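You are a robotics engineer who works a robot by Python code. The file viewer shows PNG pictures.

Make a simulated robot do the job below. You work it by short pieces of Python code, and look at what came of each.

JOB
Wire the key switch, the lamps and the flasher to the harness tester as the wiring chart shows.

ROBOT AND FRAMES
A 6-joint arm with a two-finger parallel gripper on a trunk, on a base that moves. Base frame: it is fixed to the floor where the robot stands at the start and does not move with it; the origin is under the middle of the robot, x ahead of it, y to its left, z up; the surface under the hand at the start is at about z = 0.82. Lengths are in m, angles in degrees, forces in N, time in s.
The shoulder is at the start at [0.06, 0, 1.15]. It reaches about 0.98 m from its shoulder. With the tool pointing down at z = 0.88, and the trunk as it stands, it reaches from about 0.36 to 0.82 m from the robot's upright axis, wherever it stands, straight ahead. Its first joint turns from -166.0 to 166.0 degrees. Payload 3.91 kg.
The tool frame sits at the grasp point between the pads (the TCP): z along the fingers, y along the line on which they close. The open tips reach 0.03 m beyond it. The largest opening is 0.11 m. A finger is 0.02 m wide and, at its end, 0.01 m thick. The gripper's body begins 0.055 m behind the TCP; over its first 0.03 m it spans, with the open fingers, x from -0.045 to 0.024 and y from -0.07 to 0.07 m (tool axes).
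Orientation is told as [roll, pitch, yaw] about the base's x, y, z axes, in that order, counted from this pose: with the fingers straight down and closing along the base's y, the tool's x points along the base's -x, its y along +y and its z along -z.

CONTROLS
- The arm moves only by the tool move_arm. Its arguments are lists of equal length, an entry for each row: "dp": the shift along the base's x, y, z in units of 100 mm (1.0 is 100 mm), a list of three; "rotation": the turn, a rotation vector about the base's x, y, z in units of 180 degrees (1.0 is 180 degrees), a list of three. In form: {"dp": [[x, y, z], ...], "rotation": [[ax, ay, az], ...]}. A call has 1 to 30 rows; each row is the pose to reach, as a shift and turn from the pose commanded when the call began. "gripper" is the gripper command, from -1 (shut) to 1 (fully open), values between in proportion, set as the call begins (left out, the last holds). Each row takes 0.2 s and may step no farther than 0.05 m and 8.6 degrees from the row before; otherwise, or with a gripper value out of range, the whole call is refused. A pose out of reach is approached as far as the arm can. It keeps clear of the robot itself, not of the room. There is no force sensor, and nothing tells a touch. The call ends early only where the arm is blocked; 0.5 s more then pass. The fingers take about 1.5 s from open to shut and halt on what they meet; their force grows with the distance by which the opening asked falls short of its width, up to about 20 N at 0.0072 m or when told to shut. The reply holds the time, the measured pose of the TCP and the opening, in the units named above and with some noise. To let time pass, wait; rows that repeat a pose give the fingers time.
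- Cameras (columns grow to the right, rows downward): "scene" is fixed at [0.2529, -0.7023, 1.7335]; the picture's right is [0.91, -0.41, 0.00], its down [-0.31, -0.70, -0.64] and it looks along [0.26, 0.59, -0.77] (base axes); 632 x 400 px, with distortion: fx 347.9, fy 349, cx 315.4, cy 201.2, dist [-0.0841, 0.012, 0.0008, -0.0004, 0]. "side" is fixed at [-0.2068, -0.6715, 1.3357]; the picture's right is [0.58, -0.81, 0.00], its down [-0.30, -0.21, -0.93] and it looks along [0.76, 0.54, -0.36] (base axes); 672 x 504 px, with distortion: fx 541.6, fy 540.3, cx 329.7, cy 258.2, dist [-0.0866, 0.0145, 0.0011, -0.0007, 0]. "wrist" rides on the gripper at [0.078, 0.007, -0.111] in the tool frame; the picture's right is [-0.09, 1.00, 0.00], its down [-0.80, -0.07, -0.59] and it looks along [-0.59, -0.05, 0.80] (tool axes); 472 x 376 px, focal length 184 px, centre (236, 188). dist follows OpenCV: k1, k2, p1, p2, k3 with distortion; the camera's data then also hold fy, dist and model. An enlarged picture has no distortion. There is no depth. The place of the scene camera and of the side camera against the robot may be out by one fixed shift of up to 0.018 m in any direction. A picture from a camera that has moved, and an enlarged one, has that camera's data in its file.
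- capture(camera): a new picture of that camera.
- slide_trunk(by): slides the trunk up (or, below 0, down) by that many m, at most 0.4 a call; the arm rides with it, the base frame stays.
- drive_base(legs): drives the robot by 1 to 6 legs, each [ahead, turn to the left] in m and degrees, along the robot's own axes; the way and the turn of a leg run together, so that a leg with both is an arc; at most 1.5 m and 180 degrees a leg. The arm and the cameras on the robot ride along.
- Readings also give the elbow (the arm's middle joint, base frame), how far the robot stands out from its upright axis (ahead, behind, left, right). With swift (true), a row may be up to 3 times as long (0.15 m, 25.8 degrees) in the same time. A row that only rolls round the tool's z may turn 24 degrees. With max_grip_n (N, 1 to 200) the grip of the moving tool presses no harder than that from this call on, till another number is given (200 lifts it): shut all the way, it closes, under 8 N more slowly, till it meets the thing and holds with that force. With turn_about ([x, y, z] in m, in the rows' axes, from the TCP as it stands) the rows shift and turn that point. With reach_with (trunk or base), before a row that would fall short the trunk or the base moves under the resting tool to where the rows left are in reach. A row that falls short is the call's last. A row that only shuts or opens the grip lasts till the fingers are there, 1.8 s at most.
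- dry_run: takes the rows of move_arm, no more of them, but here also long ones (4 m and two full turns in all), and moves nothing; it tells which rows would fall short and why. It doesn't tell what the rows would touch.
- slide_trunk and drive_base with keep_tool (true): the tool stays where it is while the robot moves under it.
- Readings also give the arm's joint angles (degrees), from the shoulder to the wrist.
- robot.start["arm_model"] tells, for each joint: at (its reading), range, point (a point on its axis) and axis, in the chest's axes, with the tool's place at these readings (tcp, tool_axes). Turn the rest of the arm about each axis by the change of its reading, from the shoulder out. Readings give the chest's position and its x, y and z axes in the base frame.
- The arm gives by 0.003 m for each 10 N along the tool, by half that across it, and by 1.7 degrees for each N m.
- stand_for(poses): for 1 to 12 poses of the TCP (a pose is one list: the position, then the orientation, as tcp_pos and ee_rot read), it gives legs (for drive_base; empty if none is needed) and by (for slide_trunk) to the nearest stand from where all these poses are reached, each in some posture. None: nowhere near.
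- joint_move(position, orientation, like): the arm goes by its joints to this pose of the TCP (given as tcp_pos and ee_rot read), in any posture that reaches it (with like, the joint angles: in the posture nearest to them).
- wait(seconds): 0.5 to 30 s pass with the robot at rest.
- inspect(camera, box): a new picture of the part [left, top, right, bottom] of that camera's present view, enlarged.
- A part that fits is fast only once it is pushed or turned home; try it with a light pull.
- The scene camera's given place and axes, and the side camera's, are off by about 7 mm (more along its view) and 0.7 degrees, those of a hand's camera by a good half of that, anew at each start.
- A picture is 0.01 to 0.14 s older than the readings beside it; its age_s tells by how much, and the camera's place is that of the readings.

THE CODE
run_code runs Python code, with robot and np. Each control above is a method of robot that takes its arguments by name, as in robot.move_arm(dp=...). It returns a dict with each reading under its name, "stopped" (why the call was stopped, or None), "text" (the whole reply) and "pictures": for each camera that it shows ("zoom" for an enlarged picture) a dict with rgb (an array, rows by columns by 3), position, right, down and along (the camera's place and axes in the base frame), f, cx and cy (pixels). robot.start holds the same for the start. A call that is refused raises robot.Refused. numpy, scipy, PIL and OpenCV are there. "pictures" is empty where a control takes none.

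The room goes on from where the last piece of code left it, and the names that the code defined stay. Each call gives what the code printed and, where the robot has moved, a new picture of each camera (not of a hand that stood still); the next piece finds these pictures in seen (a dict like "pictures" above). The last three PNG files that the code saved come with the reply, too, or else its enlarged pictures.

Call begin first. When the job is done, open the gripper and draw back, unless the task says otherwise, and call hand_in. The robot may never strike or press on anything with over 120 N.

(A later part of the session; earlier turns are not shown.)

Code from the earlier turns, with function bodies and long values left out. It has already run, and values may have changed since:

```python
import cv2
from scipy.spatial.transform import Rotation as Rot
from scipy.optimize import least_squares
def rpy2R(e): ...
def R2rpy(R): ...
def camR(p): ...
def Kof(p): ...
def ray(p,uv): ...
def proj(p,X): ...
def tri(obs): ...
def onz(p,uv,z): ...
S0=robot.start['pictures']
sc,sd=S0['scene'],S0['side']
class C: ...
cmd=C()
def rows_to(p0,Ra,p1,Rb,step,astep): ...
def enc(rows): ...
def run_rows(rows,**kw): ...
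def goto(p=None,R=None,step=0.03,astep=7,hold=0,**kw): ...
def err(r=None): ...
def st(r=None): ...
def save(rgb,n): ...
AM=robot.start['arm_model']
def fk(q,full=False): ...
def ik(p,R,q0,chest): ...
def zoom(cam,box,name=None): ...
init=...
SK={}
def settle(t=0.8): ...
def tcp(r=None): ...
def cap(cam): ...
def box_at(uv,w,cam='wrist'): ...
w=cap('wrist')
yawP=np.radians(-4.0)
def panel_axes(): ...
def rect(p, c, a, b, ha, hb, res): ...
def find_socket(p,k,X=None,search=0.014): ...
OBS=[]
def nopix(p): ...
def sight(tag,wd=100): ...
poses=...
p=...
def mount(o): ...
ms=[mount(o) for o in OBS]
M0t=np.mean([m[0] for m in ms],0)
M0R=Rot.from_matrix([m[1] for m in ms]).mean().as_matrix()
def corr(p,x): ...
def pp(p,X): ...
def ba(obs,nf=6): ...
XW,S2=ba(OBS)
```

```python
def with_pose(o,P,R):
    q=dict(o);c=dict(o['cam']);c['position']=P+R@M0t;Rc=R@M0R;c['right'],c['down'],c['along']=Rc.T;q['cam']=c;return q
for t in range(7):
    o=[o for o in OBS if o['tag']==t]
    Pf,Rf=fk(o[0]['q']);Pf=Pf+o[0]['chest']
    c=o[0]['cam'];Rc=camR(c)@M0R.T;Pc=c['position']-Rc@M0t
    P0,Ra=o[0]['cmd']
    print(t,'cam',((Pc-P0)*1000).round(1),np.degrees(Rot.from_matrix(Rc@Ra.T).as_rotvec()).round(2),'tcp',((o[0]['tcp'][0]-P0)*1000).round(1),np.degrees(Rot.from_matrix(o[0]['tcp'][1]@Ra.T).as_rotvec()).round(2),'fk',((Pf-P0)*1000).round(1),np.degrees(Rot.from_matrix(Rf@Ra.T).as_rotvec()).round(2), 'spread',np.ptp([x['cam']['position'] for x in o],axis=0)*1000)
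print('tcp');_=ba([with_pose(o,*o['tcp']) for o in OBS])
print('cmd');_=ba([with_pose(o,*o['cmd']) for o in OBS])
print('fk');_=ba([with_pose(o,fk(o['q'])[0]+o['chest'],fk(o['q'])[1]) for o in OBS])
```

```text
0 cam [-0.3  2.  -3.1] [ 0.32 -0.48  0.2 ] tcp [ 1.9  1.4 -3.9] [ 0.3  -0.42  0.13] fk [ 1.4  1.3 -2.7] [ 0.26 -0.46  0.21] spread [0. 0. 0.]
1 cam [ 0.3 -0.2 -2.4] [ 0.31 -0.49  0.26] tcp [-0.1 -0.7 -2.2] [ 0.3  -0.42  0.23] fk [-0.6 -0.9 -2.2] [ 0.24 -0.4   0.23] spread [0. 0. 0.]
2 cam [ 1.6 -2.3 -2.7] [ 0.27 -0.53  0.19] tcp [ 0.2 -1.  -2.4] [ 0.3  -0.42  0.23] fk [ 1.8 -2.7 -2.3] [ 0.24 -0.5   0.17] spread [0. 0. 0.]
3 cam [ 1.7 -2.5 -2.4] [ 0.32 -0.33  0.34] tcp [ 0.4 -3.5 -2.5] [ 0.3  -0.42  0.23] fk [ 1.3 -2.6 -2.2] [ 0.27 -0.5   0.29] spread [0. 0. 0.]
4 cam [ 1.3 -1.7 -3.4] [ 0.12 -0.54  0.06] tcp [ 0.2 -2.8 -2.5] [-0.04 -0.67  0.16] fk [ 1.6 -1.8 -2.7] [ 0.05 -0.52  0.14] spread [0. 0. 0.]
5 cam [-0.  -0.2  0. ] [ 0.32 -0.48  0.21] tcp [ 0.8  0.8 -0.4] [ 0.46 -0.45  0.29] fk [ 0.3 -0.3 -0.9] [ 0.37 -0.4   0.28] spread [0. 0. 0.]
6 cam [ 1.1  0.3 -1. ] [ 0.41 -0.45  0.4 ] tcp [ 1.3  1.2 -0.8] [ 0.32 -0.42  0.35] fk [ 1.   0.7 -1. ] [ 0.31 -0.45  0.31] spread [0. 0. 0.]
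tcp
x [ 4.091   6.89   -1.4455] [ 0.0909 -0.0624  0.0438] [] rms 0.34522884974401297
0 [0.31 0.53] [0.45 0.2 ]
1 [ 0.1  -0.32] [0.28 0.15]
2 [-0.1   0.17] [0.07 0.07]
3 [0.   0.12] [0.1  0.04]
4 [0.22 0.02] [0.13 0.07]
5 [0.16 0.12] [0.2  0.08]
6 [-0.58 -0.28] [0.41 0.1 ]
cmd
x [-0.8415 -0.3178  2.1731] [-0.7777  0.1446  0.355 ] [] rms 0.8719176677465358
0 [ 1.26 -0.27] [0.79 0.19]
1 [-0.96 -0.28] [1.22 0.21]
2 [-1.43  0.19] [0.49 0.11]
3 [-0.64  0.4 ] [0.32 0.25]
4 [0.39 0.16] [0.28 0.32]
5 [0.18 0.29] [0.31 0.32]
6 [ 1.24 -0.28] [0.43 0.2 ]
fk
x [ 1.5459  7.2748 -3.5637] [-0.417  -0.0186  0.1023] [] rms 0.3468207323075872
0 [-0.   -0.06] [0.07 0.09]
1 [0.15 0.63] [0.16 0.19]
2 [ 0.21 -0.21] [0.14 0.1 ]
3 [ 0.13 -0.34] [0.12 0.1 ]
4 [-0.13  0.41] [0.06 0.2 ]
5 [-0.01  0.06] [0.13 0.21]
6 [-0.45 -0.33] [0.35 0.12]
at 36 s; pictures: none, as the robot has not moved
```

```python
for k in S2: SK[k]=S2[k]
SK['T1']=SK['T6']+[0,0,0.07];SK['HIGH']=SK['LOW']+[0,0,0.04]
SK['RUN']=np.array([0.741,0.285,0.903]);SK['BATTERY']=np.array([0.741,0.285,0.943])
w=cap('wrist'); 
for k,uv in (('RUN',(453,130)),('BATTERY',(458,151))):
    o,d=ray(corr(w,XW),uv);n=np.array([np.cos(np.radians(-4.7)),np.sin(np.radians(-4.7)),0]);SK[k]=o+d*((SK['T8']-o)@n)/(d@n);print(k,SK[k])
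yawP=np.radians(-4.7)
def rollz(R,a): return R@Rot.from_rotvec([0,0,np.radians(a)]).as_matrix()
tag=7
goto([0.5,-0.1,1.1],[0,-55,-4])
for a in (0,45,90,135,90,-45,-90,-135,-90,0):
    goto([0.5+0.02*np.sin(tag),-0.1+0.05*np.cos(tag*2),1.1],rollz(rpy2R([0,-55,-4]),a)); p=sight(tag); tag+=1
save(p['rgb'][::4,::4],'a.png')
```

```text
RUN [0.7425 0.294  0.9049]
BATTERY [0.7424 0.2938 0.946 ]
7 18 ['STOP', 'TAIL', 'FEED', 'RIGHT', 'T10', 'LEFT', 'T5', 'T9', 'T4', 'T8', 'T3', 'T7', 'T2', 'T6', 'T1', 'EARTH', 'LOW', 'HIGH'] [-0.  -0.1  1.5] [-0.2 -0.2  0.2]
8 10 ['LEFT', 'FEED', 'RIGHT', 'T10', 'T5', 'T9', 'T8', 'T4', 'T3', 'T2'] [ 0.3 -0.7  0.4] [-0.3 -0.3  0.1]
9 13 ['T6', 'T7', 'T1', 'T2', 'T8', 'T9', 'T3', 'T4', 'FEED', 'T10', 'RIGHT', 'LEFT', 'T5'] [-1.3 -1.3 -1.2] [-0.3 -0.2 -0.3]
10 15 ['EARTH', 'T6', 'T1', 'T7', 'T2', 'T8', 'T3', 'T9', 'T10', 'T4', 'FEED', 'T5', 'RIGHT', 'LEFT', 'STOP'] [-0.8 -0.1  0.2] [-0.6 -0.1 -0.5]
11 11 ['T8', 'T9', 'T3', 'T4', 'FEED', 'T10', 'RIGHT', 'LEFT', 'T5', 'STOP', 'TAIL'] [ 1.5 -1.3 -1.2] [-0.5 -0.4 -0.4]
12 13 ['LEFT', 'RIGHT', 'T10', 'T5', 'T4', 'T3', 'T9', 'T8', 'T2', 'T1', 'T7', 'T6', 'EARTH'] [ 0.  -0.2 -1.2] [ 0.1 -0.4  0.2]
13 13 ['T5', 'T4', 'T9', 'T10', 'T3', 'T2', 'T6', 'T7', 'T8', 'T1', 'LOW', 'EARTH', 'HIGH'] [0.7 1.6 0. ] [0.3 0.1 0.3]
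14 13 ['T1', 'T2', 'T3', 'T6', 'T7', 'T8', 'T9', 'T4', 'T5', 'T10', 'LEFT', 'RIGHT', 'FEED'] [-0.7  5.1 -0.5] [ 2.5  0.7 -1.8]
15 12 ['T5', 'T4', 'T10', 'T9', 'T3', 'T2', 'T8', 'T7', 'T6', 'T1', 'LOW', 'EARTH'] [-0.8  5.6  1.6] [ 2.7  0.5 -1.4]
16 20 ['STOP', 'TAIL', 'FEED', 'RIGHT', 'T10', 'LEFT', 'T5', 'T9', 'T4', 'T3', 'T2', 'T8', 'T7', 'T6', 'T1', 'EARTH', 'LOW', 'HIGH', 'RUN', 'BATTERY'] [ 0.1  4.9 -0.7] [ 2.8 -0.5 -1. ]
at 65 s; pictures: scene, wrist, side, a.png
```

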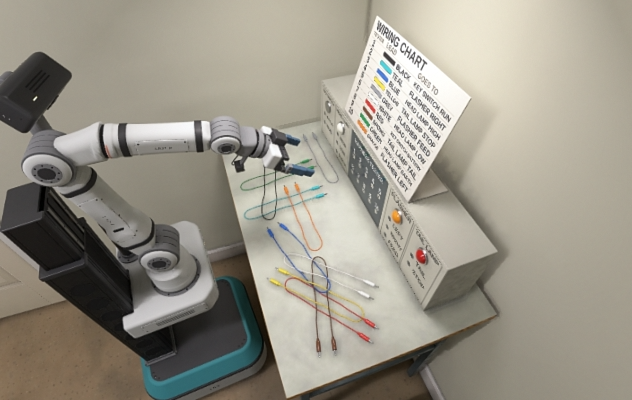

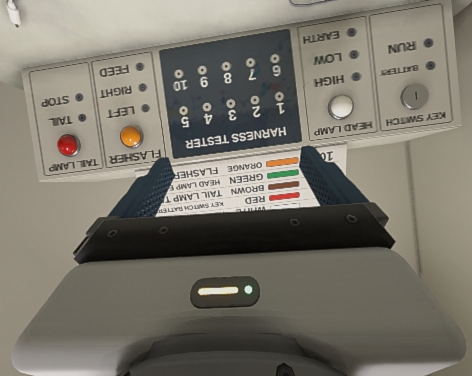

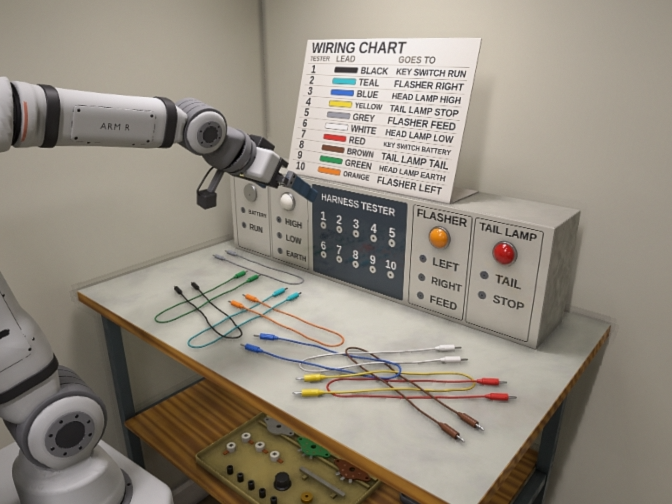

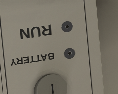

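```python
print(cmd.last['text'])
def fused(tcpPR,cam,q,chest):
    Pf,Rf=fk(q);Pf=Pf+chest
    u,_,vt=np.linalg.svd(camR(cam));Rc=(u@vt)@M0R.T;Pc=cam['position']-Rc@M0t
    return (Pf+Pc+tcpPR[0])/3,Rot.from_matrix([Rf,Rc,tcpPR[1]]).mean().as_matrix()
tags=sorted({o['tag'] for o in OBS});first={t:[o for o in OBS if o['tag']==t][0] for t in tags}
ms=[mount(first[t]) for t in tags];print(np.mean([m[0] for m in ms],0),np.std([m[0] for m in ms],0))
M0t=np.array([0.078,0.007,-0.111]);M0t=np.mean([m[0] for m in ms],0);M0R=Rot.from_matrix([m[1] for m in ms]).mean().as_matrix()
FP={t:fused(o['tcp'],o['cam'],o['q'],np.array(o['chest'])) for t,o in first.items()}
ks=list(SK)
ti=np.array([tags.index(o['tag']) for o in OBS]);ki=np.array([ks.index(o['k']) for o in OBS])
UV=np.array([(o['uv']-[o['cam']['cx'],o['cam']['cy']])/o['cam']['f'] for o in OBS]);FF=np.array([o['cam']['f'] for o in OBS])
Pv=np.array([FP[t][0] for t in tags]);Rv=np.array([FP[t][1] for t in tags])
def unpack(x):
    Mt=M0t+x[:3];MR=M0R@Rot.from_rotvec(x[3:6]).as_matrix()
    d=x[7:7+6*len(tags)].reshape(-1,6);X=x[7+6*len(tags):].reshape(-1,3)
    return Mt,MR,d,X
def f(x,usef):
    Mt,MR,d,X=unpack(x)
    R=Rot.from_rotvec(d[:,3:]).as_matrix()@Rv;Pc=Pv+d[:,:3]+R@Mt;Rc=R@MR
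    Xc=np.einsum('nji,nj->ni',Rc[ti],X[ki]-Pc[ti])
    e=(Xc[:,:2]/Xc[:,2:]*(1+x[6])-UV)*FF[:,None]/0.3
    return np.r_[e.ravel(),(d[:,:3]/0.0004).ravel(),(d[:,3:]/0.001).ravel(),x[:3]/0.005,x[3:6]/0.008,x[6]/usef]
for usef in (0.01,1e-5):
    s=least_squares(f,np.r_[np.zeros(7+6*len(tags)),np.ravel([SK[k] for k in ks])],args=(usef,),loss='soft_l1',f_scale=2,x_scale=0.001)
    Mt,MR,d,X=unpack(s.x);cov=np.linalg.inv(s.jac.T@s.jac)
    print('mount',Mt,s.x[:3]*1000,np.degrees(s.x[3:6]),s.x[6],'sd',np.sqrt(np.diag(cov))[:7]*1000,'px rms',s.fun[:2*len(OBS)].std()*0.3,'pose sd',d.std(0)*1000)
for k,x in zip(ks,X): print(k,x)
A=np.c_[X[:,1],X[:,2],np.ones(20)];co=np.linalg.lstsq(A,X[:,0],rcond=None)[0];print(co,np.degrees(np.arctan(co[0])),((A@co-X[:,0])*1000).round(1))
```

```text
time: 65.0
tcp_pos: [0.4943, -0.0534, 1.0993]
ee_rot: [5.0, -55.2, -9.1]
finger_gap: 0.1101
joint angles: [9.4, -20.0, 0.0, 119.6, 12.1, 25.8, -11.1]
elbow: [-0.0415, 0.018, 1.2392]
trunk travel left (down, up): [-0.275, 0.335]
robot x, y, heading: [-0.0018, -0.0001, 0.0]
stands out: [0.53, 0.26, 0.263, 0.263]
chest position: [0.0004, -0.0, 0.851]
chest axes: [[1.0, 0.0001, 0.0], [-0.0001, 1.0, 0.0], [0.0, 0.0, 1.0]]
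[ 0.0781  0.0066 -0.1111] [0.0011 0.001  0.0009]
code12:28: RuntimeWarning: invalid value encountered in sqrt
  print('mount',Mt,s.x[:3]*1000,np.degrees(s.x[3:6]),s.x[6],'sd',np.sqrt(np.diag(cov))[:7]*1000,'px rms',s.fun[:2*len(OBS)].std()*0.3,'pose sd',d.std(0)*1000)
mount [ 0.0767  0.0079 -0.1126] [-1.3427  1.3245 -1.5384] [-0.0772  0.0202  0.0301] 0.0001456579888025763 sd [0.2536 0.1862 0.725  0.4542 0.6498 0.8948 0.8734] px rms 0.041628796169314405 pose sd [0.2116 0.2323 0.2798 0.3576 0.4087 0.4569]
mount [ 0.0767  0.0079 -0.1126] [-1.3679  1.3232 -1.4894] [-0.0776  0.0202  0.03  ] 1.9092495909160735e-08 sd [0.2036 0.1861 0.6628 0.4527 0.6497 0.8946 0.01  ] px rms 0.0415658100183047 pose sd [0.2128 0.2321 0.2799 0.3579 0.4065 0.4592]
T1 [0.72   0.0184 0.9502]
T2 [ 0.716  -0.0274  0.9503]
T3 [ 0.712  -0.0732  0.9502]
T4 [ 0.708  -0.119   0.9502]
T5 [ 0.7041 -0.1648  0.9502]
T6 [0.72   0.0184 0.8803]
T7 [ 0.716  -0.0274  0.8802]
T8 [ 0.7121 -0.0732  0.8802]
T9 [ 0.708  -0.119   0.8802]
T10 [ 0.7041 -0.1648  0.8802]
BATTERY [0.7434 0.2891 0.9353]
RUN [0.7332 0.2805 0.9008]
HIGH [0.7324 0.1598 0.9352]
LOW [0.7325 0.1598 0.8951]
EARTH [0.7324 0.1597 0.8552]
LEFT [ 0.6977 -0.2385  0.9352]
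RIGHT [ 0.6977 -0.2385  0.8951]
FEED [ 0.6977 -0.2385  0.8552]
TAIL [ 0.6864 -0.3679  0.9351]
STOP [ 0.6863 -0.3679  0.8951]
[0.0826 0.0035 0.7145] 4.719276314520849 [-0.7 -0.4 -0.2 -0.   0.2 -0.9 -0.7 -0.5 -0.3 -0.1 -1.8  7.6 -1.5 -1.7 -1.7  0.4  0.3  0.2  1.   0.9]
at 65 s; pictures: none, as the robot has not moved
```

```python
MT,MRc=Mt.copy(),MR.copy()
good=[i for i,k in enumerate(ks) if k not in('RUN',)]
co=np.polyfit(X[good,1],X[good,0],1);yawP=-np.arctan(co[0]);print(np.degrees(yawP),((np.polyval(co,X[:,1])-X[:,0])*1000).round(1))
SK={k:x.copy() for k,x in zip(ks,X)};SK['BATTERY']=SK['HIGH']+panel_axes()[1]*0.13;SK['RUN']=SK['BATTERY']-[0,0,0.04];print(SK['BATTERY'],np.linalg.norm(SK['TAIL']-SK['LEFT']))
def fused_now(cam,r=None):
    r=r or cmd.last
    return fused(tcp(r),cam,r['joint angles'],np.array(r['chest position']))
def place(p,P,R):
    q=dict(p);q['position']=P+R@MT;q['right'],q['down'],q['along']=(R@MRc).T;return q
def wz(box=None,name=None):
    p=cap('wrist') if box is None else zoom('wrist',box,name)
    return place(p,*fused_now(p))
def resync():
    settle();cmd.p,cmd.R=fused_now(cap('wrist'))
resync()
def ortho(ps,c,ha,hb,res,z):
    # top view: up = +x, left = +y
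    acc=None
    for p in ps:
        im,xs,ys=rect(p,np.array([c[0],c[1],z]),np.array([0,-1.,0]),np.array([-1.,0,0]),ha,hb,res)
        if acc is None: acc=im
        else:
            m=cv2.erode((im.sum(2)>0).astype(np.uint8),np.ones((3,3)))>0;acc[m]=im[m]
    return acc
def tiles(l,t,r,b,wd=118):
    h=wd*376/472;out=[]
    for y in np.linspace(t,b-h,int(np.ceil((b-t-h)/(h-4)))+1):
        for x in np.linspace(l,r-wd,int(np.ceil((r-l-wd)/(wd-4)))+1):
            out.append(wz([x,y,x+wd,y+h]))
    return out
goto([0.50,-0.28,1.05],[0,12,0]);settle();st()
TA=tiles(40,0,440,200)
save(ortho(TA,(0.48,-0.28),0.25,0.19,0.0005,0.82),'a.png')
goto([0.52,0.12,1.05],[0,12,0]);settle();st()
TB=tiles(40,0,440,200)
save(ortho(TB,(0.52,0.12),0.25,0.19,0.0005,0.82),'b.png')
```

```text
-4.978885798297891 [-0.   0.   0.   0.   0.   0.   0.  -0.   0.  -0.   0.2  9.6 -0.1 -0.1 -0.  -0.  -0.  -0.  -0.   0. ]
[0.7437 0.2893 0.9352] 0.12994405415058644
t 69.1 tcp [0.498, -0.2783, 1.0477] [-0.1, 11.6, 0.1] gap 0.1101 err [-2.   1.7 -2.3] [-0.1 -0.4  0.1] J [30.1, 21.9, 0.0, 67.6, -6.1, 100.5, -30.8]
t 73.1 tcp [0.5202, 0.1202, 1.0506] [-0.1, 11.6, 0.1] gap 0.1101 err [0.2 0.2 0.6] [-0.1 -0.4  0.1] J [-13.5, 15.7, 0.0, 76.2, 2.6, 99.5, 13.6]
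at 73 s; pictures: scene, wrist, side, a.png, b.png
```

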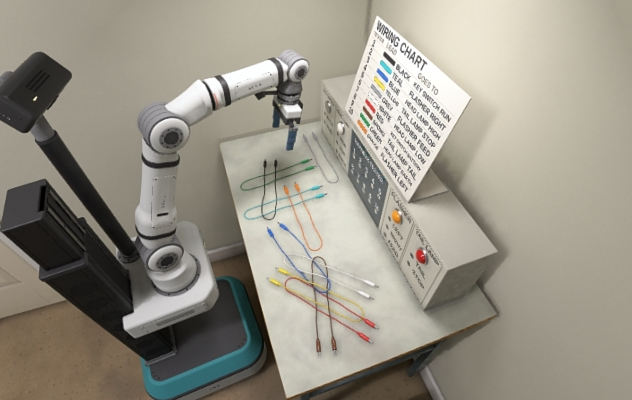

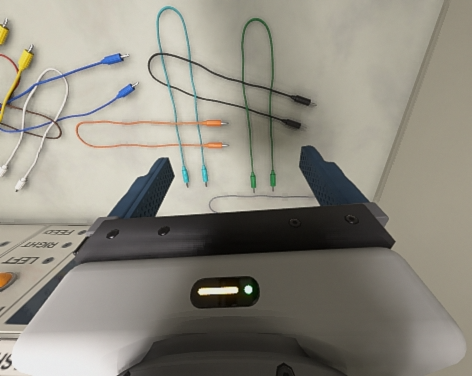

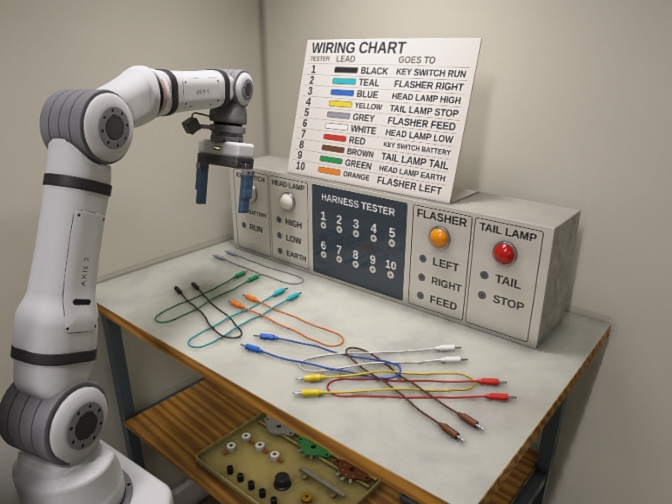

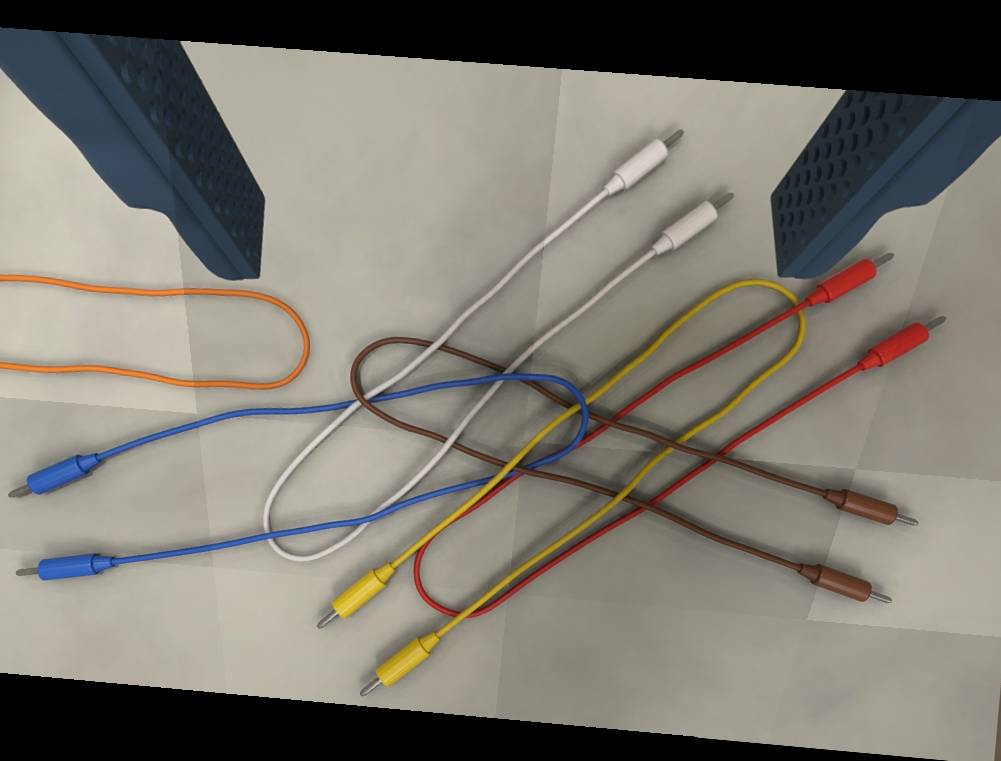

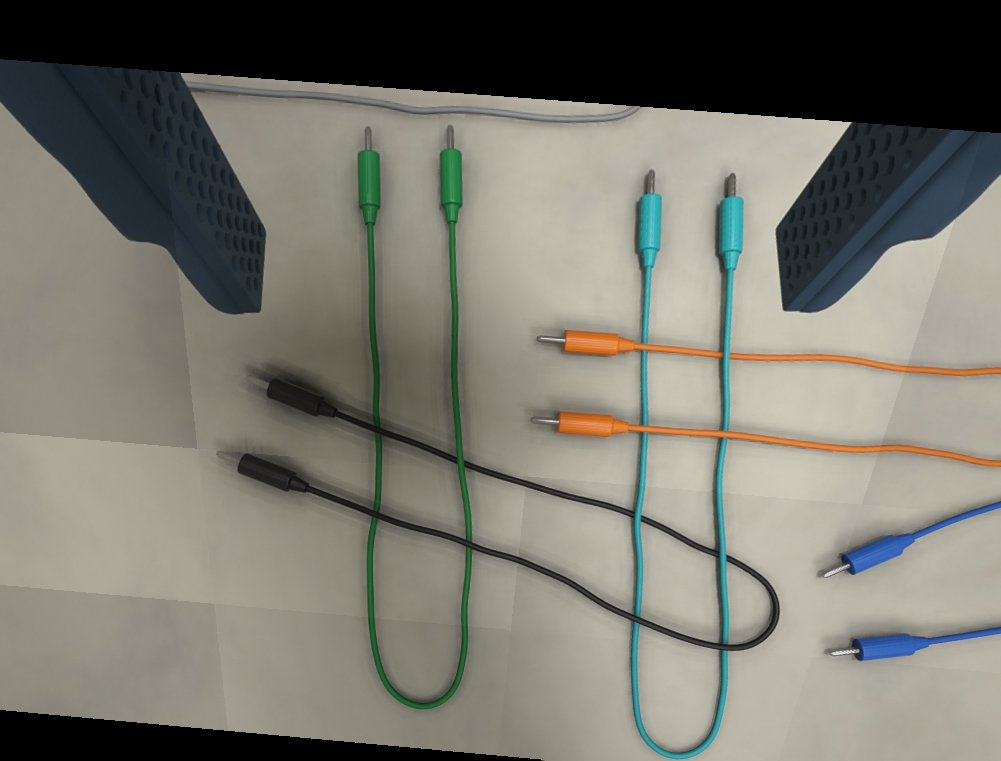

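```python
ZT=0.820
def fixedcal(name,base,wd):
    obs=[]
    for k in SK:
        p=zoom(name,box_at(proj(base,SK[k]),wd,name))
        best=(None,0,None)
        pc=corr(p,CAL[name])
        uv,s,Y=find_socket(pc,k,search=0.012)
        if s>0.6: obs.append((k,nopix(p),uv,s))
    def f(x): return np.r_[np.ravel([pp(corr(p,x),SK[k])[0]-uv for k,p,uv,s in obs]),x[:3]/0.015*0.3,x[3:]/0.012*0.3]
    s=least_squares(f,CAL[name],loss='soft_l1');print(name,len(obs),s.x[:3]*1000,np.degrees(s.x[3:]),s.fun[:-6].std());CAL[name]=s.x
CAL={'side':np.zeros(6),'scene':np.zeros(6)}
s=least_squares(lambda x:np.r_[np.ravel([proj(corr(sd,x),SK[k])-init[k][1] for k in SK]),x[:3]/0.015,x[3:]/0.012],np.zeros(6));CAL['side']=s.x;print(s.x,s.fun.std())
goto([0.45,0.2,1.05],[0,0,0],gripper=-0.8);settle()
fixedcal('side',corr(sd,CAL['side']),112)
def fz(name,X,wd,fn=None):
    base=corr(S0[name],CAL[name]);return corr(zoom(name,box_at(proj(base,X),wd,name),fn),CAL[name])
p=fz('scene',SK['T10'],210,'a.png');pS=p
print({k:proj(p,SK[k]).round() for k in ('T1','T10','LEFT','STOP')})
st()
p=wz([200,130,280,210],'b.png')
```

```text
[-0.0109  0.0083  0.0068 -0.0043  0.003   0.0082] 0.4627231847057956
side 20 [-6.8809 15.1363 10.7082] [ 0.0838 -0.0022  0.1571] 0.11164143557682663
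{'T1': array([248.,  37.]), 'T10': array([312., 197.]), 'LEFT': array([352., 218.]), 'STOP': array([409., 350.])}
t 75.3 tcp [0.4497, 0.2004, 1.0506] [-0.3, -0.2, 0.2] gap 0.011 err [-0.3  0.4  0.6] [-0.3 -0.2  0.2] J [-27.4, 4.3, 0.0, 90.3, -0.4, 85.5, 27.3]
at 75 s; pictures: scene, wrist, side, a.png, b.png
```

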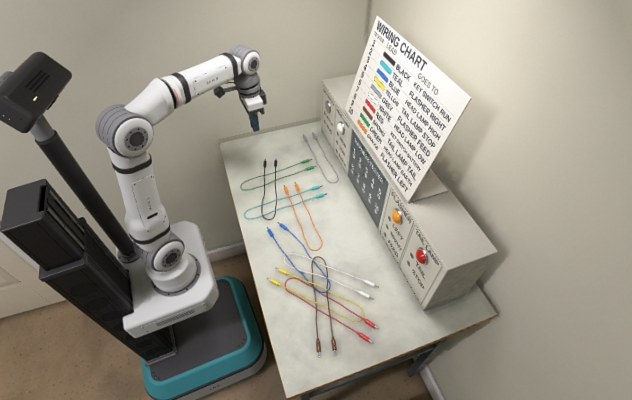

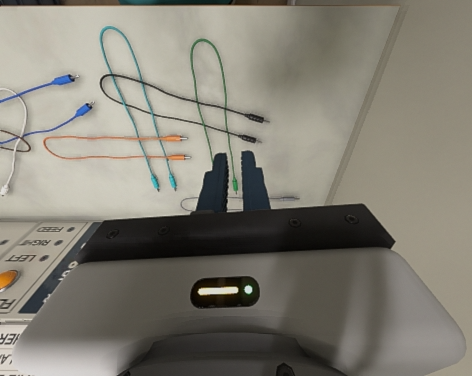

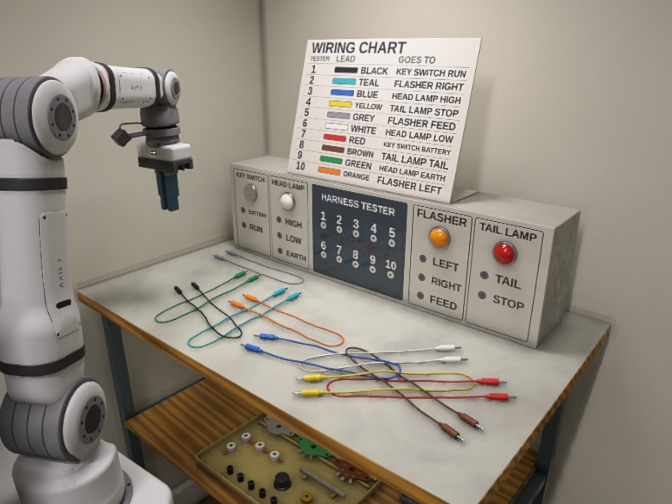

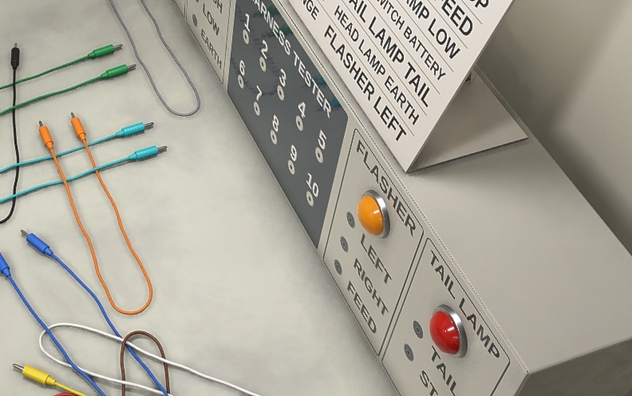

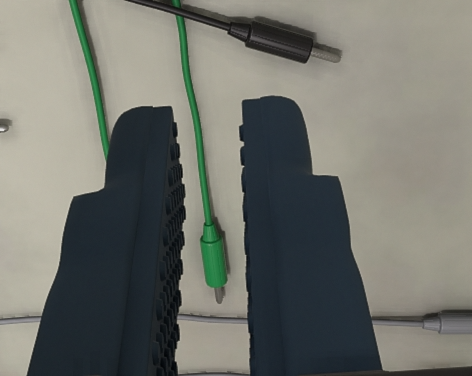

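```python
pts=[(SK['T1'],(247,38)),(SK['T6'],(241,81)),(SK['T10'],(311,200)),(SK['LEFT'],(350,218)),(SK['STOP'],(408,353)),(SK['FEED'],(338,267))]
s=least_squares(lambda x:np.r_[np.ravel([pp(corr(pS,x),X)[0]-uv for X,uv in pts]),x[:3]/0.015,x[3:]/0.012],np.zeros(6));CAL['scene']=s.x;print(s.x,s.fun.std())
fixedcal('scene',corr(sc,CAL['scene']),106)
sdc=corr(sd,CAL['side']);scc=corr(sc,CAL['scene'])
P=np.array([0.45,-0.15,1.03]);y=P+[0,0,0.05]-sdc['position'];y/=np.linalg.norm(y);z=np.array([0,0,-1.]);z-=y*(z@y);z/=np.linalg.norm(z)
goto(P,np.array([np.cross(y,z),y,z]).T);settle();st()
P,R=fused_now(cap('wrist'))
p=fz('side',P-R[:,2]*0.06,200)
def grid(im,xs,ys,stepm=0.01,lab=2,sx=1,sy=1,ox=0,oy=0):
    im=im.copy();ov=im.copy()
    for ax,vals,sg,o in ((0,xs,sx,ox),(1,ys,sy,oy)):
        v=vals*sg+o
        for k in range(int(np.ceil(v.min()/stepm)),int(np.floor(v.max()/stepm))+1):
            i=int(np.argmin(abs(v-k*stepm)))
            if ax==0: cv2.line(ov,(i,0),(i,im.shape[0]),(255,0,255),1)
            else: cv2.line(ov,(0,i),(im.shape[1],i),(255,0,255),1)
    im=cv2.addWeighted(ov,0.25,im,0.75,0)
    for ax,vals,sg,o in ((0,xs,sx,ox),(1,ys,sy,oy)):
        v=vals*sg+o
        for k in range(int(np.ceil(v.min()/stepm)),int(np.floor(v.max()/stepm))+1):
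            if k%lab: continue
            i=int(np.argmin(abs(v-k*stepm)))
            cv2.putText(im,str(int(round(k*stepm*1000))),(i-10,11) if ax==0 else (1,i+4),cv2.FONT_HERSHEY_SIMPLEX,0.38,(255,255,0),1,cv2.LINE_AA)
    return im
im,xs,ys=rect(p,P-R[:,2]*0.07+R[:,0]*0.02,R[:,0],R[:,2],0.12,0.11,0.0004)
save(grid(im,xs,ys,ox=0.02,oy=-0.07),'a.png')
p=fz('side',P,112)
im,xs,ys=rect(p,P-R[:,1]*0.008,R[:,0],R[:,2],0.03,0.04,0.0002)
save(grid(im,xs,ys,lab=1),'b.png')
```

```text
[ 0.0051  0.003   0.0083  0.0037 -0.0018 -0.0013] 0.7212504262351165
scene 20 [ 4.4483  1.3925 11.2231] [ 0.1285 -0.0067  0.1264] 0.12295158374142372
t 78.9 tcp [0.4504, -0.1504, 1.0309] [-16.0, 0.2, -52.1] gap 0.011 err [ 0.4 -0.4  0.9] [ 0.1  0.2 -0.1] J [14.8, 5.9, 0.0, 92.4, -12.6, 91.6, 38.0]
at 79 s; pictures: scene, wrist, side, a.png, b.png
```

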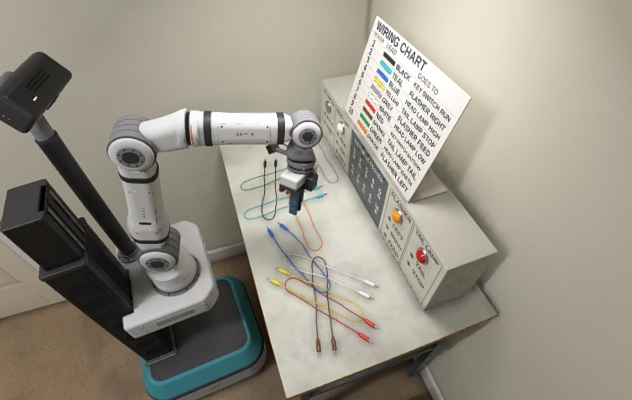

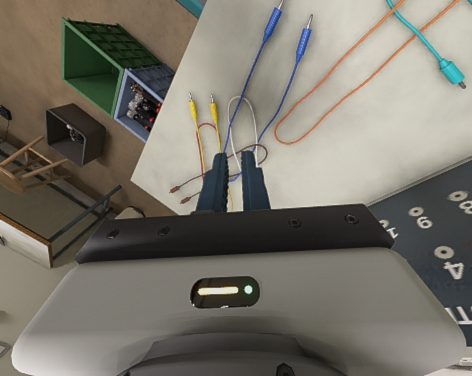

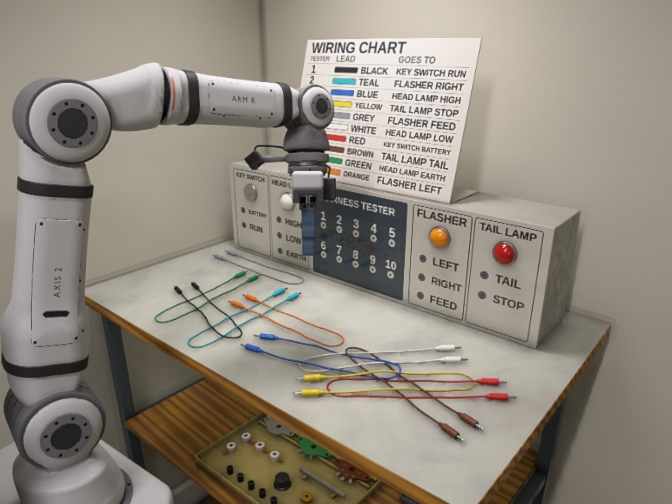

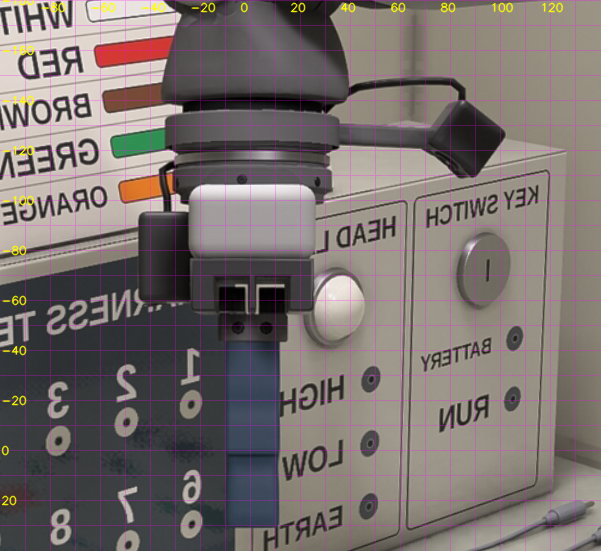

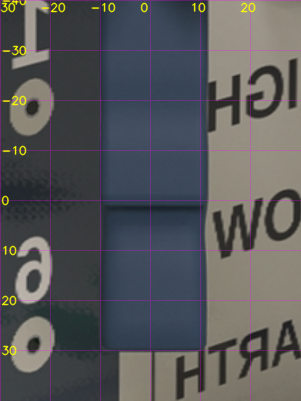

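```python
UP=np.array([0,0,1.]);RP=0.0055
def azv(az): return np.array([np.cos(np.radians(az)),np.sin(np.radians(az)),0])
def toolR(az,th=35):
    a=azv(az);t=np.radians(th);z=a*np.sin(t)-UP*np.cos(t);x=-a*np.cos(t)-UP*np.sin(t)
    return np.array([x,np.cross(z,x),z]).T
def grasp_pose(F,az,th=35,back=0.0215,clr=0.0012):
    R=toolR(az,th);L=np.array([F[0],F[1],ZT+clr])-back*azv(az)
    return L-0.03*R[:,2]-0.01*R[:,0],R
def A(u,v): return np.array([0.67-v*0.0005,-0.03-u*0.0005,ZT+RP])
def B(u,v): return np.array([0.71-v*0.0005,0.37-u*0.0005,ZT+RP])
PL={'white1':(A(663,146),-51),'white2':(A(713,208),-54),'red1':(A(873,267),-62),'red2':(A(925,330),-62),'brown1':(A(895,515),-107),'brown2':(A(869,593),-108),
'yellow1':(A(337,611),129),'yellow2':(A(381,678),128),'blue1':(A(31,484),112),'blue2':(A(39,569),95),'green1':(B(368,152),0),'green2':(B(451,149),1),'teal1':(B(651,196),-2),'teal2':(B(732,198),-2),
'orange1':(B(566,340),87),'orange2':(B(559,422),88),'black1':(B(270,387),68),'black2':(B(240,462),66)}
CH=np.array([0,0,0.85]);AZP=np.degrees(yawP)
def ikpath(rows,q=None,chest=None):
    q=cmd.last['joint angles'] if q is None else q;out=[];chest=np.array(cmd.last['chest position']) if chest is None else chest
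    for p,R in rows:
        q,e=ik(p,R,q,chest);out.append(np.r_[q,e])
    return np.array(out)
q0=ik(np.array([0.55,0,0.95]),toolR(0),[0,0,0,110,0,30,0],CH)[0]
for k,(F,az) in PL.items():
    P,R=grasp_pose(F,az);Q=ikpath(rows_to(np.array([0.55,0,0.95]),toolR(0),P,R,0.03,10),q0,CH);print(k,F.round(3),az,Q[-1].round(0),'minJ6',Q[:,5].min().round())
for k in ('EARTH','FEED','RUN','STOP','T7','T2'):
    P,R=grasp_pose(SK[k],AZP);P[2]+=SK[k][2]-ZT-RP;print(k,[ik(P-d*azv(AZP),R,q0,CH)[0].round(0) for d in (0.06,0)])
```

```text
white1 [ 0.597 -0.362  0.825] -51 [ 29.  22.   0. 104. -31.  24.  47.   0.] minJ6 22.0
white2 [ 0.566 -0.386  0.825] -54 [ 32.  21.   0. 106. -32.  23.  48.   0.] minJ6 21.0
red1 [ 0.536 -0.466  0.825] -62 [ 40.  25.   0. 100. -30.  26.  47.   0.] minJ6 21.0
red2 [ 0.505 -0.493  0.825] -62 [ 44.  24.   0. 101. -26.  24.  39.   0.] minJ6 20.0
brown1 [ 0.413 -0.478  0.825] -107 [ 40.  24.   0. 102. -44.  49.  95.   0.] minJ6 27.0
brown2 [ 0.374 -0.464  0.825] -108 [ 42.  19.   0. 108. -46.  47.  97.   0.] minJ6 27.0
yellow1 [ 0.365 -0.198  0.825] 129 [  38.   22.    0.  104.    7.   88. -170.    0.] minJ6 29.0
yellow2 [ 0.331 -0.22   0.825] 128 [  43.   21.    0.  106.    5.   88. -173.    0.] minJ6 29.0
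blue1 [ 0.428 -0.046  0.825] 112 [  23.   17.    0.  112.   24.   79. -146.    0.] minJ6 28.0
blue2 [ 0.386 -0.05   0.825] 95 [  30.    8.    0.  124.   30.   72. -141.    0.] minJ6 28.0
green1 [0.634 0.186 0.825] 0 [-24.  17.   0. 112. -37.  23.  54.   0.] minJ6 22.0
green2 [0.636 0.144 0.825] 1 [-18.  15.   0. 114. -31.  19.  44.   0.] minJ6 19.0
teal1 [0.612 0.044 0.825] -2 [ -7.  10.   0. 122. -21.  14.  28.   0.] minJ6 14.0
teal2 [0.611 0.004 0.825] -2 [ -1.   9.   0. 123.  -8.  13.  11.   0.] minJ6 13.0
orange1 [0.54  0.087 0.825] 87 [   7.   18.    0.  110.   40.   62. -117.    0.] minJ6 28.0
orange2 [0.499 0.09  0.825] 88 [   8.   14.    0.  117.   41.   61. -120.    0.] minJ6 28.0
black1 [0.516 0.235 0.825] 68 [-14.  11.   0. 121.  50.  37. -92.   0.] minJ6 26.0
black2 [0.479 0.25  0.825] 66 [-18.   6.   0. 127.  52.  33. -89.   0.] minJ6 26.0
EARTH [array([-21.,  19.,   0., 104., -31.,  29.,  50.]), array([-18.,  26.,   0.,  93., -26.,  31.,  42.])]
FEED [array([ 27.,  17.,   0., 106.,  29.,  27., -45.]), array([ 25.,  24.,   0.,  95.,  24.,  29., -37.])]
RUN [array([-33.,  26.,   0.,  86., -31.,  43.,  56.]), array([-29.,  33.,   0.,  74., -27.,  46.,  49.])]
STOP [array([ 40.,  23.,   0.,  91.,  30.,  41., -54.]), array([ 37.,  30.,   0.,  79.,  26.,  43., -47.])]
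T7 [array([  1.,  11.,   0., 110.,  -5.,  24.,   8.]), array([ 2., 19.,  0., 99., -4., 27.,  7.])]
T2 [array([  1.,   8.,   0., 104.,  -4.,  34.,   6.]), array([ 2., 16.,  0., 92., -3., 37.,  5.])]
at 79 s; pictures: none, as the robot has not moved
```

```python
from scipy.optimize import minimize
def gv(gap): return float(2*gap/0.11-1)
def safe_goto(p=None,R=None,**kw):
    p=cmd.p if p is None else np.array(p,float);R=cmd.R if R is None else (np.array(R) if np.ndim(R)==2 else rpy2R(R))
    Q=ikpath(rows_to(cmd.p,cmd.R,p,R,0.03,8));lo,hi=np.array(AM['range']).T
    if Q[:,7].max()>1e-3 or (Q[:,:7]<lo-1e-6).any() or (Q[:,:7]>hi+1e-6).any() or Q[:,5].min()<6: print(Q.round(1));raise RuntimeError('bad path')
    r=goto(p,R,**kw);e=err()
    if np.linalg.norm(e[0])>7 or np.linalg.norm(e[1])>1.8: print('LARGE ERR',e)
    return r
TT=np.linspace(0,2*np.pi,28,endpoint=False)
LB,LC,LP=0.026,0.009,0.012
def circ(c,a,r):
    e1=np.cross(a,UP);e1/=np.linalg.norm(e1);e2=np.cross(e1,a);return c+r*(np.cos(TT)[:,None]*e1+np.sin(TT)[:,None]*e2)
def plug_parts(F,a):
    return [np.r_[circ(F,a,RP),circ(F-LB*a,a,RP)],np.r_[circ(F-LB*a,a,0.0042),circ(F-(LB+LC)*a,a,0.0024)],np.r_[circ(F,a,0.002),circ(F+(LP-0.0015)*a,a,0.002),circ(F+LP*a,a,0.0008)]]
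def prj(p,X):
    Xc=(X-p['position'])@camR(p);return p['f']*Xc[...,:2]/Xc[...,2:]+[p['cx'],p['cy']]
def hull(p,X): return cv2.convexHull(prj(p,X).astype(np.float32))[:,0]
def mask_of(p,parts,ss=1):
    H,W=p['rgb'].shape[:2];m=np.zeros((H,W),np.uint8)
    for X in parts: cv2.fillConvexPoly(m,np.round(hull(p,X)*16).astype(np.int32),255,cv2.LINE_AA,4)
    return m
def draw_plug(p,F,a,im=None,col=(255,0,255)):
    im=p['rgb'].copy() if im is None else im
    for X in plug_parts(F,a): cv2.polylines(im,[np.round(hull(p,X)*16).astype(np.int32)],True,col,1,cv2.LINE_AA,4)
    return im
def llr(p,fg,bg):
    lab=cv2.cvtColor(p['rgb'],cv2.COLOR_RGB2LAB).astype(int);idx=(lab[...,0]//8,lab[...,1]//4,lab[...,2]//4)
    from scipy.ndimage import gaussian_filter
    hs=[]
    for m in (fg,bg):
        h=np.zeros((32,64,64));np.add.at(h,tuple(i[m] for i in idx),1);h=gaussian_filter(h,0.8);hs.append(h/h.sum()+1e-7)
    return (hs[0][idx]-hs[1][idx])/(hs[0][idx]+hs[1][idx])
def fit_table(p,F,az):
    x=np.array([F[0]*1000,F[1]*1000,az]);z=F[2]
    for it in range(3):
        m=mask_of(p,plug_parts(np.array([x[0]/1000,x[1]/1000,z]),azv(x[2]))[:2])>128
        k=max(3,int(np.sqrt(m.sum())/10));ker=lambda n:np.ones((n,n),np.uint8)
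        fg=cv2.erode(m.astype(np.uint8),ker(k if it else 2*k))>0;bg=(cv2.dilate(m.astype(np.uint8),ker(12*k))>0)&~(cv2.dilate(m.astype(np.uint8),ker(k if it else 4*k))>0)
        L=llr(p,fg,bg)
        f=lambda y:-(L*mask_of(p,plug_parts(np.array([y[0]/1000,y[1]/1000,z]),azv(y[2]))[:2])).sum()/255/m.sum()
        s=minimize(f,x,method='Nelder-Mead',options=dict(initial_simplex=np.r_[[x],x+np.diag([2,2,5.])],xatol=0.05,fatol=1e-4));x=s.x
    return np.array([x[0]/1000,x[1]/1000,z]),x[2],-s.fun
def wzX(X,wd=80,name=None):
    w=place(dict(f=184.3,cx=236.,cy=188.),*tcp());return wz(box_at(prj(w,np.array(X)),wd),name)
r=robot.slide_trunk(by=-0.07,keep_tool=True);resync()
F,az=PL['green1'];P,R=grasp_pose(F,az)
safe_goto(P+[-0.02,0,0.12],R,gripper=gv(0.03));safe_goto(P+[0,0,0.03],R);settle();st()
p=wzX(F-0.01*azv(az));F2,az2,s=fit_table(p,F,az);print(F,F2,az2,s)
save(draw_plug(p,F2,azv(az2)),'a.png')
```

```text
t 86.4 tcp [0.6004, 0.1856, 0.8823] [-0.2, -35.1, 0.3] gap 0.03 err [-3.1 -0.4  0.8] [-0.2 -0.1  0.2] J [-23.7, 10.4, 0.0, 104.0, -23.6, 35.1, 39.2]
[0.634  0.186  0.8255] [0.6299 0.1843 0.8255] 0.6397877435693899 0.8082182836690958
at 86 s; pictures: scene, wrist, side, a.png
```

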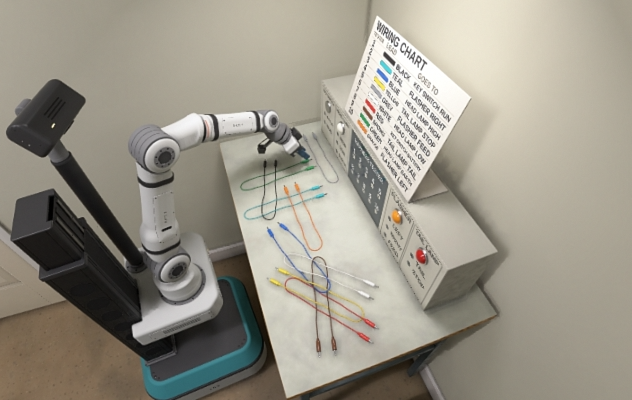

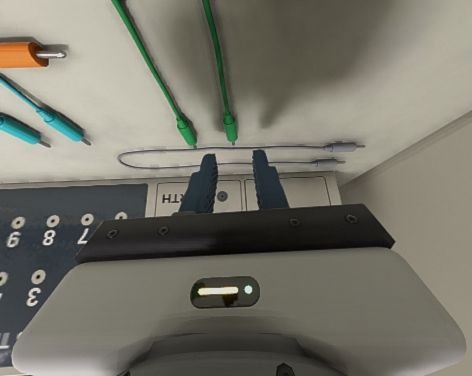

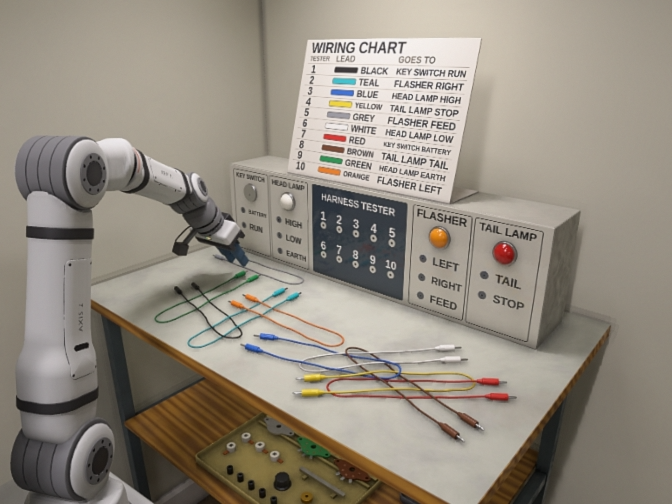

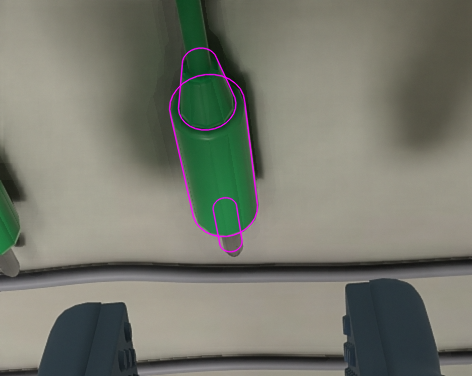

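```python
PL['green1']=(F2,az2);pG1=p
F,az=PL['orange1']
views=[]
safe_goto(cmd.p+[0,0,0.05])
for P,e in [([0.56,0.10,0.88],[0,15,0]),([0.50,0.09,0.89],[0,-25,0]),([0.54,0.08,0.89],[0,-10,60])]:
    safe_goto(np.array(P)+[0,0,0.03],e);safe_goto(P,e);settle();p=wzX(F-0.01*azv(az),100);views.append(p);F2,az2,s=fit_table(p,F,az);print(F2,az2,s,p['position'])
p=views[0];F2,az2,s=fit_table(p,F,az);a=azv(az2);d=F2-p['position'];b=np.cross(a,d);b/=np.linalg.norm(b)
im,xs,ys=rect(p,F2-0.012*a,a,b,0.03,0.012,0.0001);save(grid(im,xs,ys,0.005,1,ox=-0.012),'a.png');print(d@a,np.linalg.norm(d))
save(np.hstack([draw_plug(p,F2,a)[::1] for p in views[1:]]),'b.png')
```

```text
[0.5379 0.0877 0.8255] 85.99205380741793 0.7563581665430607 [0.5141 0.1096 1.0086]
[0.5398 0.0877 0.8255] 85.52567988467464 0.7609105664850658 [0.3847 0.0954 0.9599]
[0.539  0.0887 0.8255] 85.4321165290068 0.791379470839762 [ 0.4863 -0.0005  0.9879]
-0.02013563977781451 0.1859052556345215
at 97 s; pictures: scene, wrist, side, a.png, b.png
```

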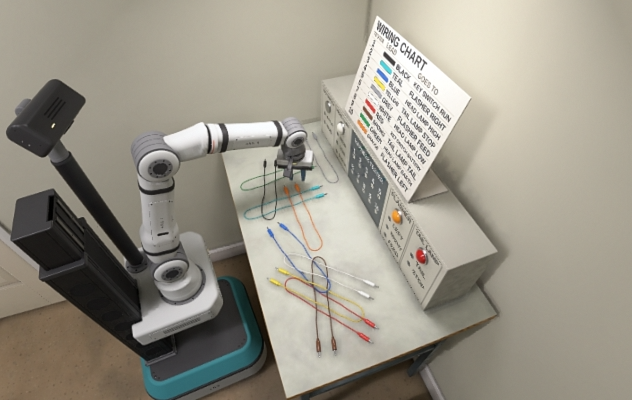

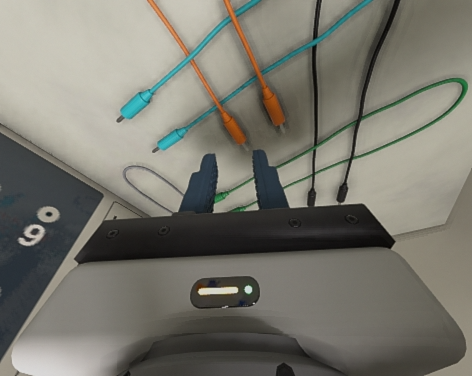

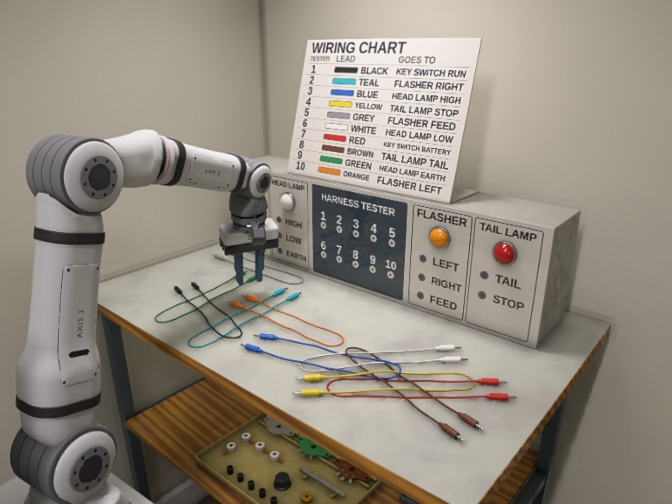

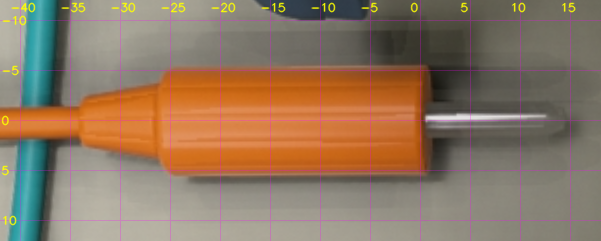

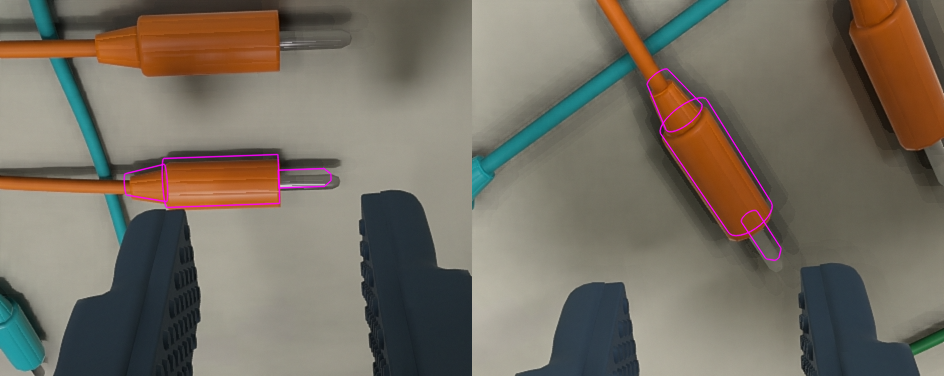

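```python
LB,LC,LP=0.0262,0.0082,0.014
def plug_parts(F,a):
    return [np.r_[circ(F,a,RP),circ(F-0.0252*a,a,RP),circ(F-LB*a,a,0.0045)],np.r_[circ(F-LB*a,a,0.0038),circ(F-(LB+LC)*a,a,0.0025)],np.r_[circ(F,a,0.002),circ(F+(LP-0.002)*a,a,0.002),circ(F+(LP-0.0006)*a,a,0.0014),circ(F+LP*a,a,0.0003)]]
def panel_pose(skip=(),wd=118,maxpics=5,verbose=False):
    w=cap('wrist');P0,Ra=fused_now(w);w=place(w,P0,Ra)
    def vis(k):
        u,v=prj(w,SK[k]);return 15<u<457 and 10<v<(205 if 85<u<390 else 262) and (SK[k]-w['position'])@w['along']>0.04
    left=[k for k in SK if vis(k) and k not in skip];obs=[];n=0
    while left and n<maxpics:
        U={k:prj(w,SK[k]) for k in left}
        k0=min(left,key=lambda k:U[k][0]) if n else min(left,key=lambda k:abs(U[k][0]-236))
        c=U[k0]+([wd*0.33,0] if n else 0)
        near=[k for k in left if abs(U[k][0]-c[0])<wd*0.36 and abs(U[k][1]-U[k0][1])<wd*0.55]
        c=(np.min([U[k] for k in near],0)+np.max([U[k] for k in near],0))/2
        p=place(zoom('wrist',box_at(c,wd)),P0,Ra);n+=1
        for k in near:
            left.remove(k);uv,s,Y=find_socket(p,k,search=0.005)
            if s>0.88: obs.append((k,nopix(p),uv))
    def pose(x): return P0+x[:3],Rot.from_rotvec(x[3:]).as_matrix()@Ra
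    def f(x):
        P,R=pose(x);return np.r_[np.ravel([prj(place(p,P,R),SK[k])-uv for k,p,uv in obs])/0.15,x[:3]/0.0007,x[3:]/0.0015]
    s=least_squares(f,np.zeros(6),loss='soft_l1',x_scale=0.001)
    if verbose: print('pnp',[o[0] for o in obs],'res',(s.fun[:-6].std()*0.15).round(2) if obs else None,'d',(s.x[:3]*1000).round(1),np.degrees(s.x[3:]).round(2))
    return (*pose(s.x),len(obs))
def corner(P,R): return P+0.03*R[:,2]+0.01*R[:,0]
safe_goto(cmd.p+[0,0,0.05])
P,R=grasp_pose([0.64,-0.10],AZP,clr=0.006)
safe_goto(P+[0,0,0.06],R);safe_goto(P,R);settle()
for i in range(7):
    Pv_,Rv_,n=panel_pose(verbose=i in(0,6));Pf,Rf=fused_now(cap('wrist'))
    print('cmd',corner(cmd.p,cmd.R),'vis',corner(Pv_,Rv_),'read',corner(Pf,Rf),R2rpy(Rv_).round(2))
    if corner(Pv_,Rv_)[2]-corner(cmd.p,cmd.R)[2]>0.0028 or i==6: break
    goto(cmd.p-[0,0,0.0012]);settle(0.6)
p=fz('side',corner(Pv_,Rv_),112,'a.png')
goto(cmd.p+[0,0,0.02])
```

```text
pnp ['STOP'] res 0.0 d [0.1 0.1 0.1] [-0.01 -0.    0.01]
cmd [ 0.6186 -0.0981  0.826 ] vis [ 0.6204 -0.0989  0.828 ] read [ 0.6202 -0.099   0.8279] [ -0.2  -35.26  -4.59]
cmd [ 0.6186 -0.0981  0.8248] vis [ 0.6191 -0.0984  0.8259] read [ 0.619  -0.0984  0.8258] [ -0.23 -35.25  -4.58]
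cmd [ 0.6186 -0.0981  0.8236] vis [ 0.6185 -0.098   0.8243] read [ 0.6184 -0.0981  0.8245] [ -0.21 -35.25  -4.61]
cmd [ 0.6186 -0.0981  0.8224] vis [ 0.6182 -0.0974  0.8232] read [ 0.6182 -0.0975  0.8235] [ -0.18 -35.25  -4.63]
cmd [ 0.6186 -0.0981  0.8212] vis [ 0.6186 -0.0968  0.8214] read [ 0.6187 -0.0967  0.8215] [ -0.18 -35.29  -4.68]
cmd [ 0.6186 -0.0981  0.82  ] vis [ 0.6183 -0.0965  0.8202] read [ 0.6184 -0.0964  0.8204] [ -0.19 -35.28  -4.63]
pnp ['STOP'] res 0.0 d [0.2 0.1 0.4] [-0.03 -0.    0.02]
cmd [ 0.6186 -0.0981  0.8188] vis [ 0.6178 -0.0974  0.8201] read [ 0.6176 -0.0975  0.8197] [ -0.16 -35.32  -4.61]
at 110 s; pictures: scene, wrist, side, a.png
```

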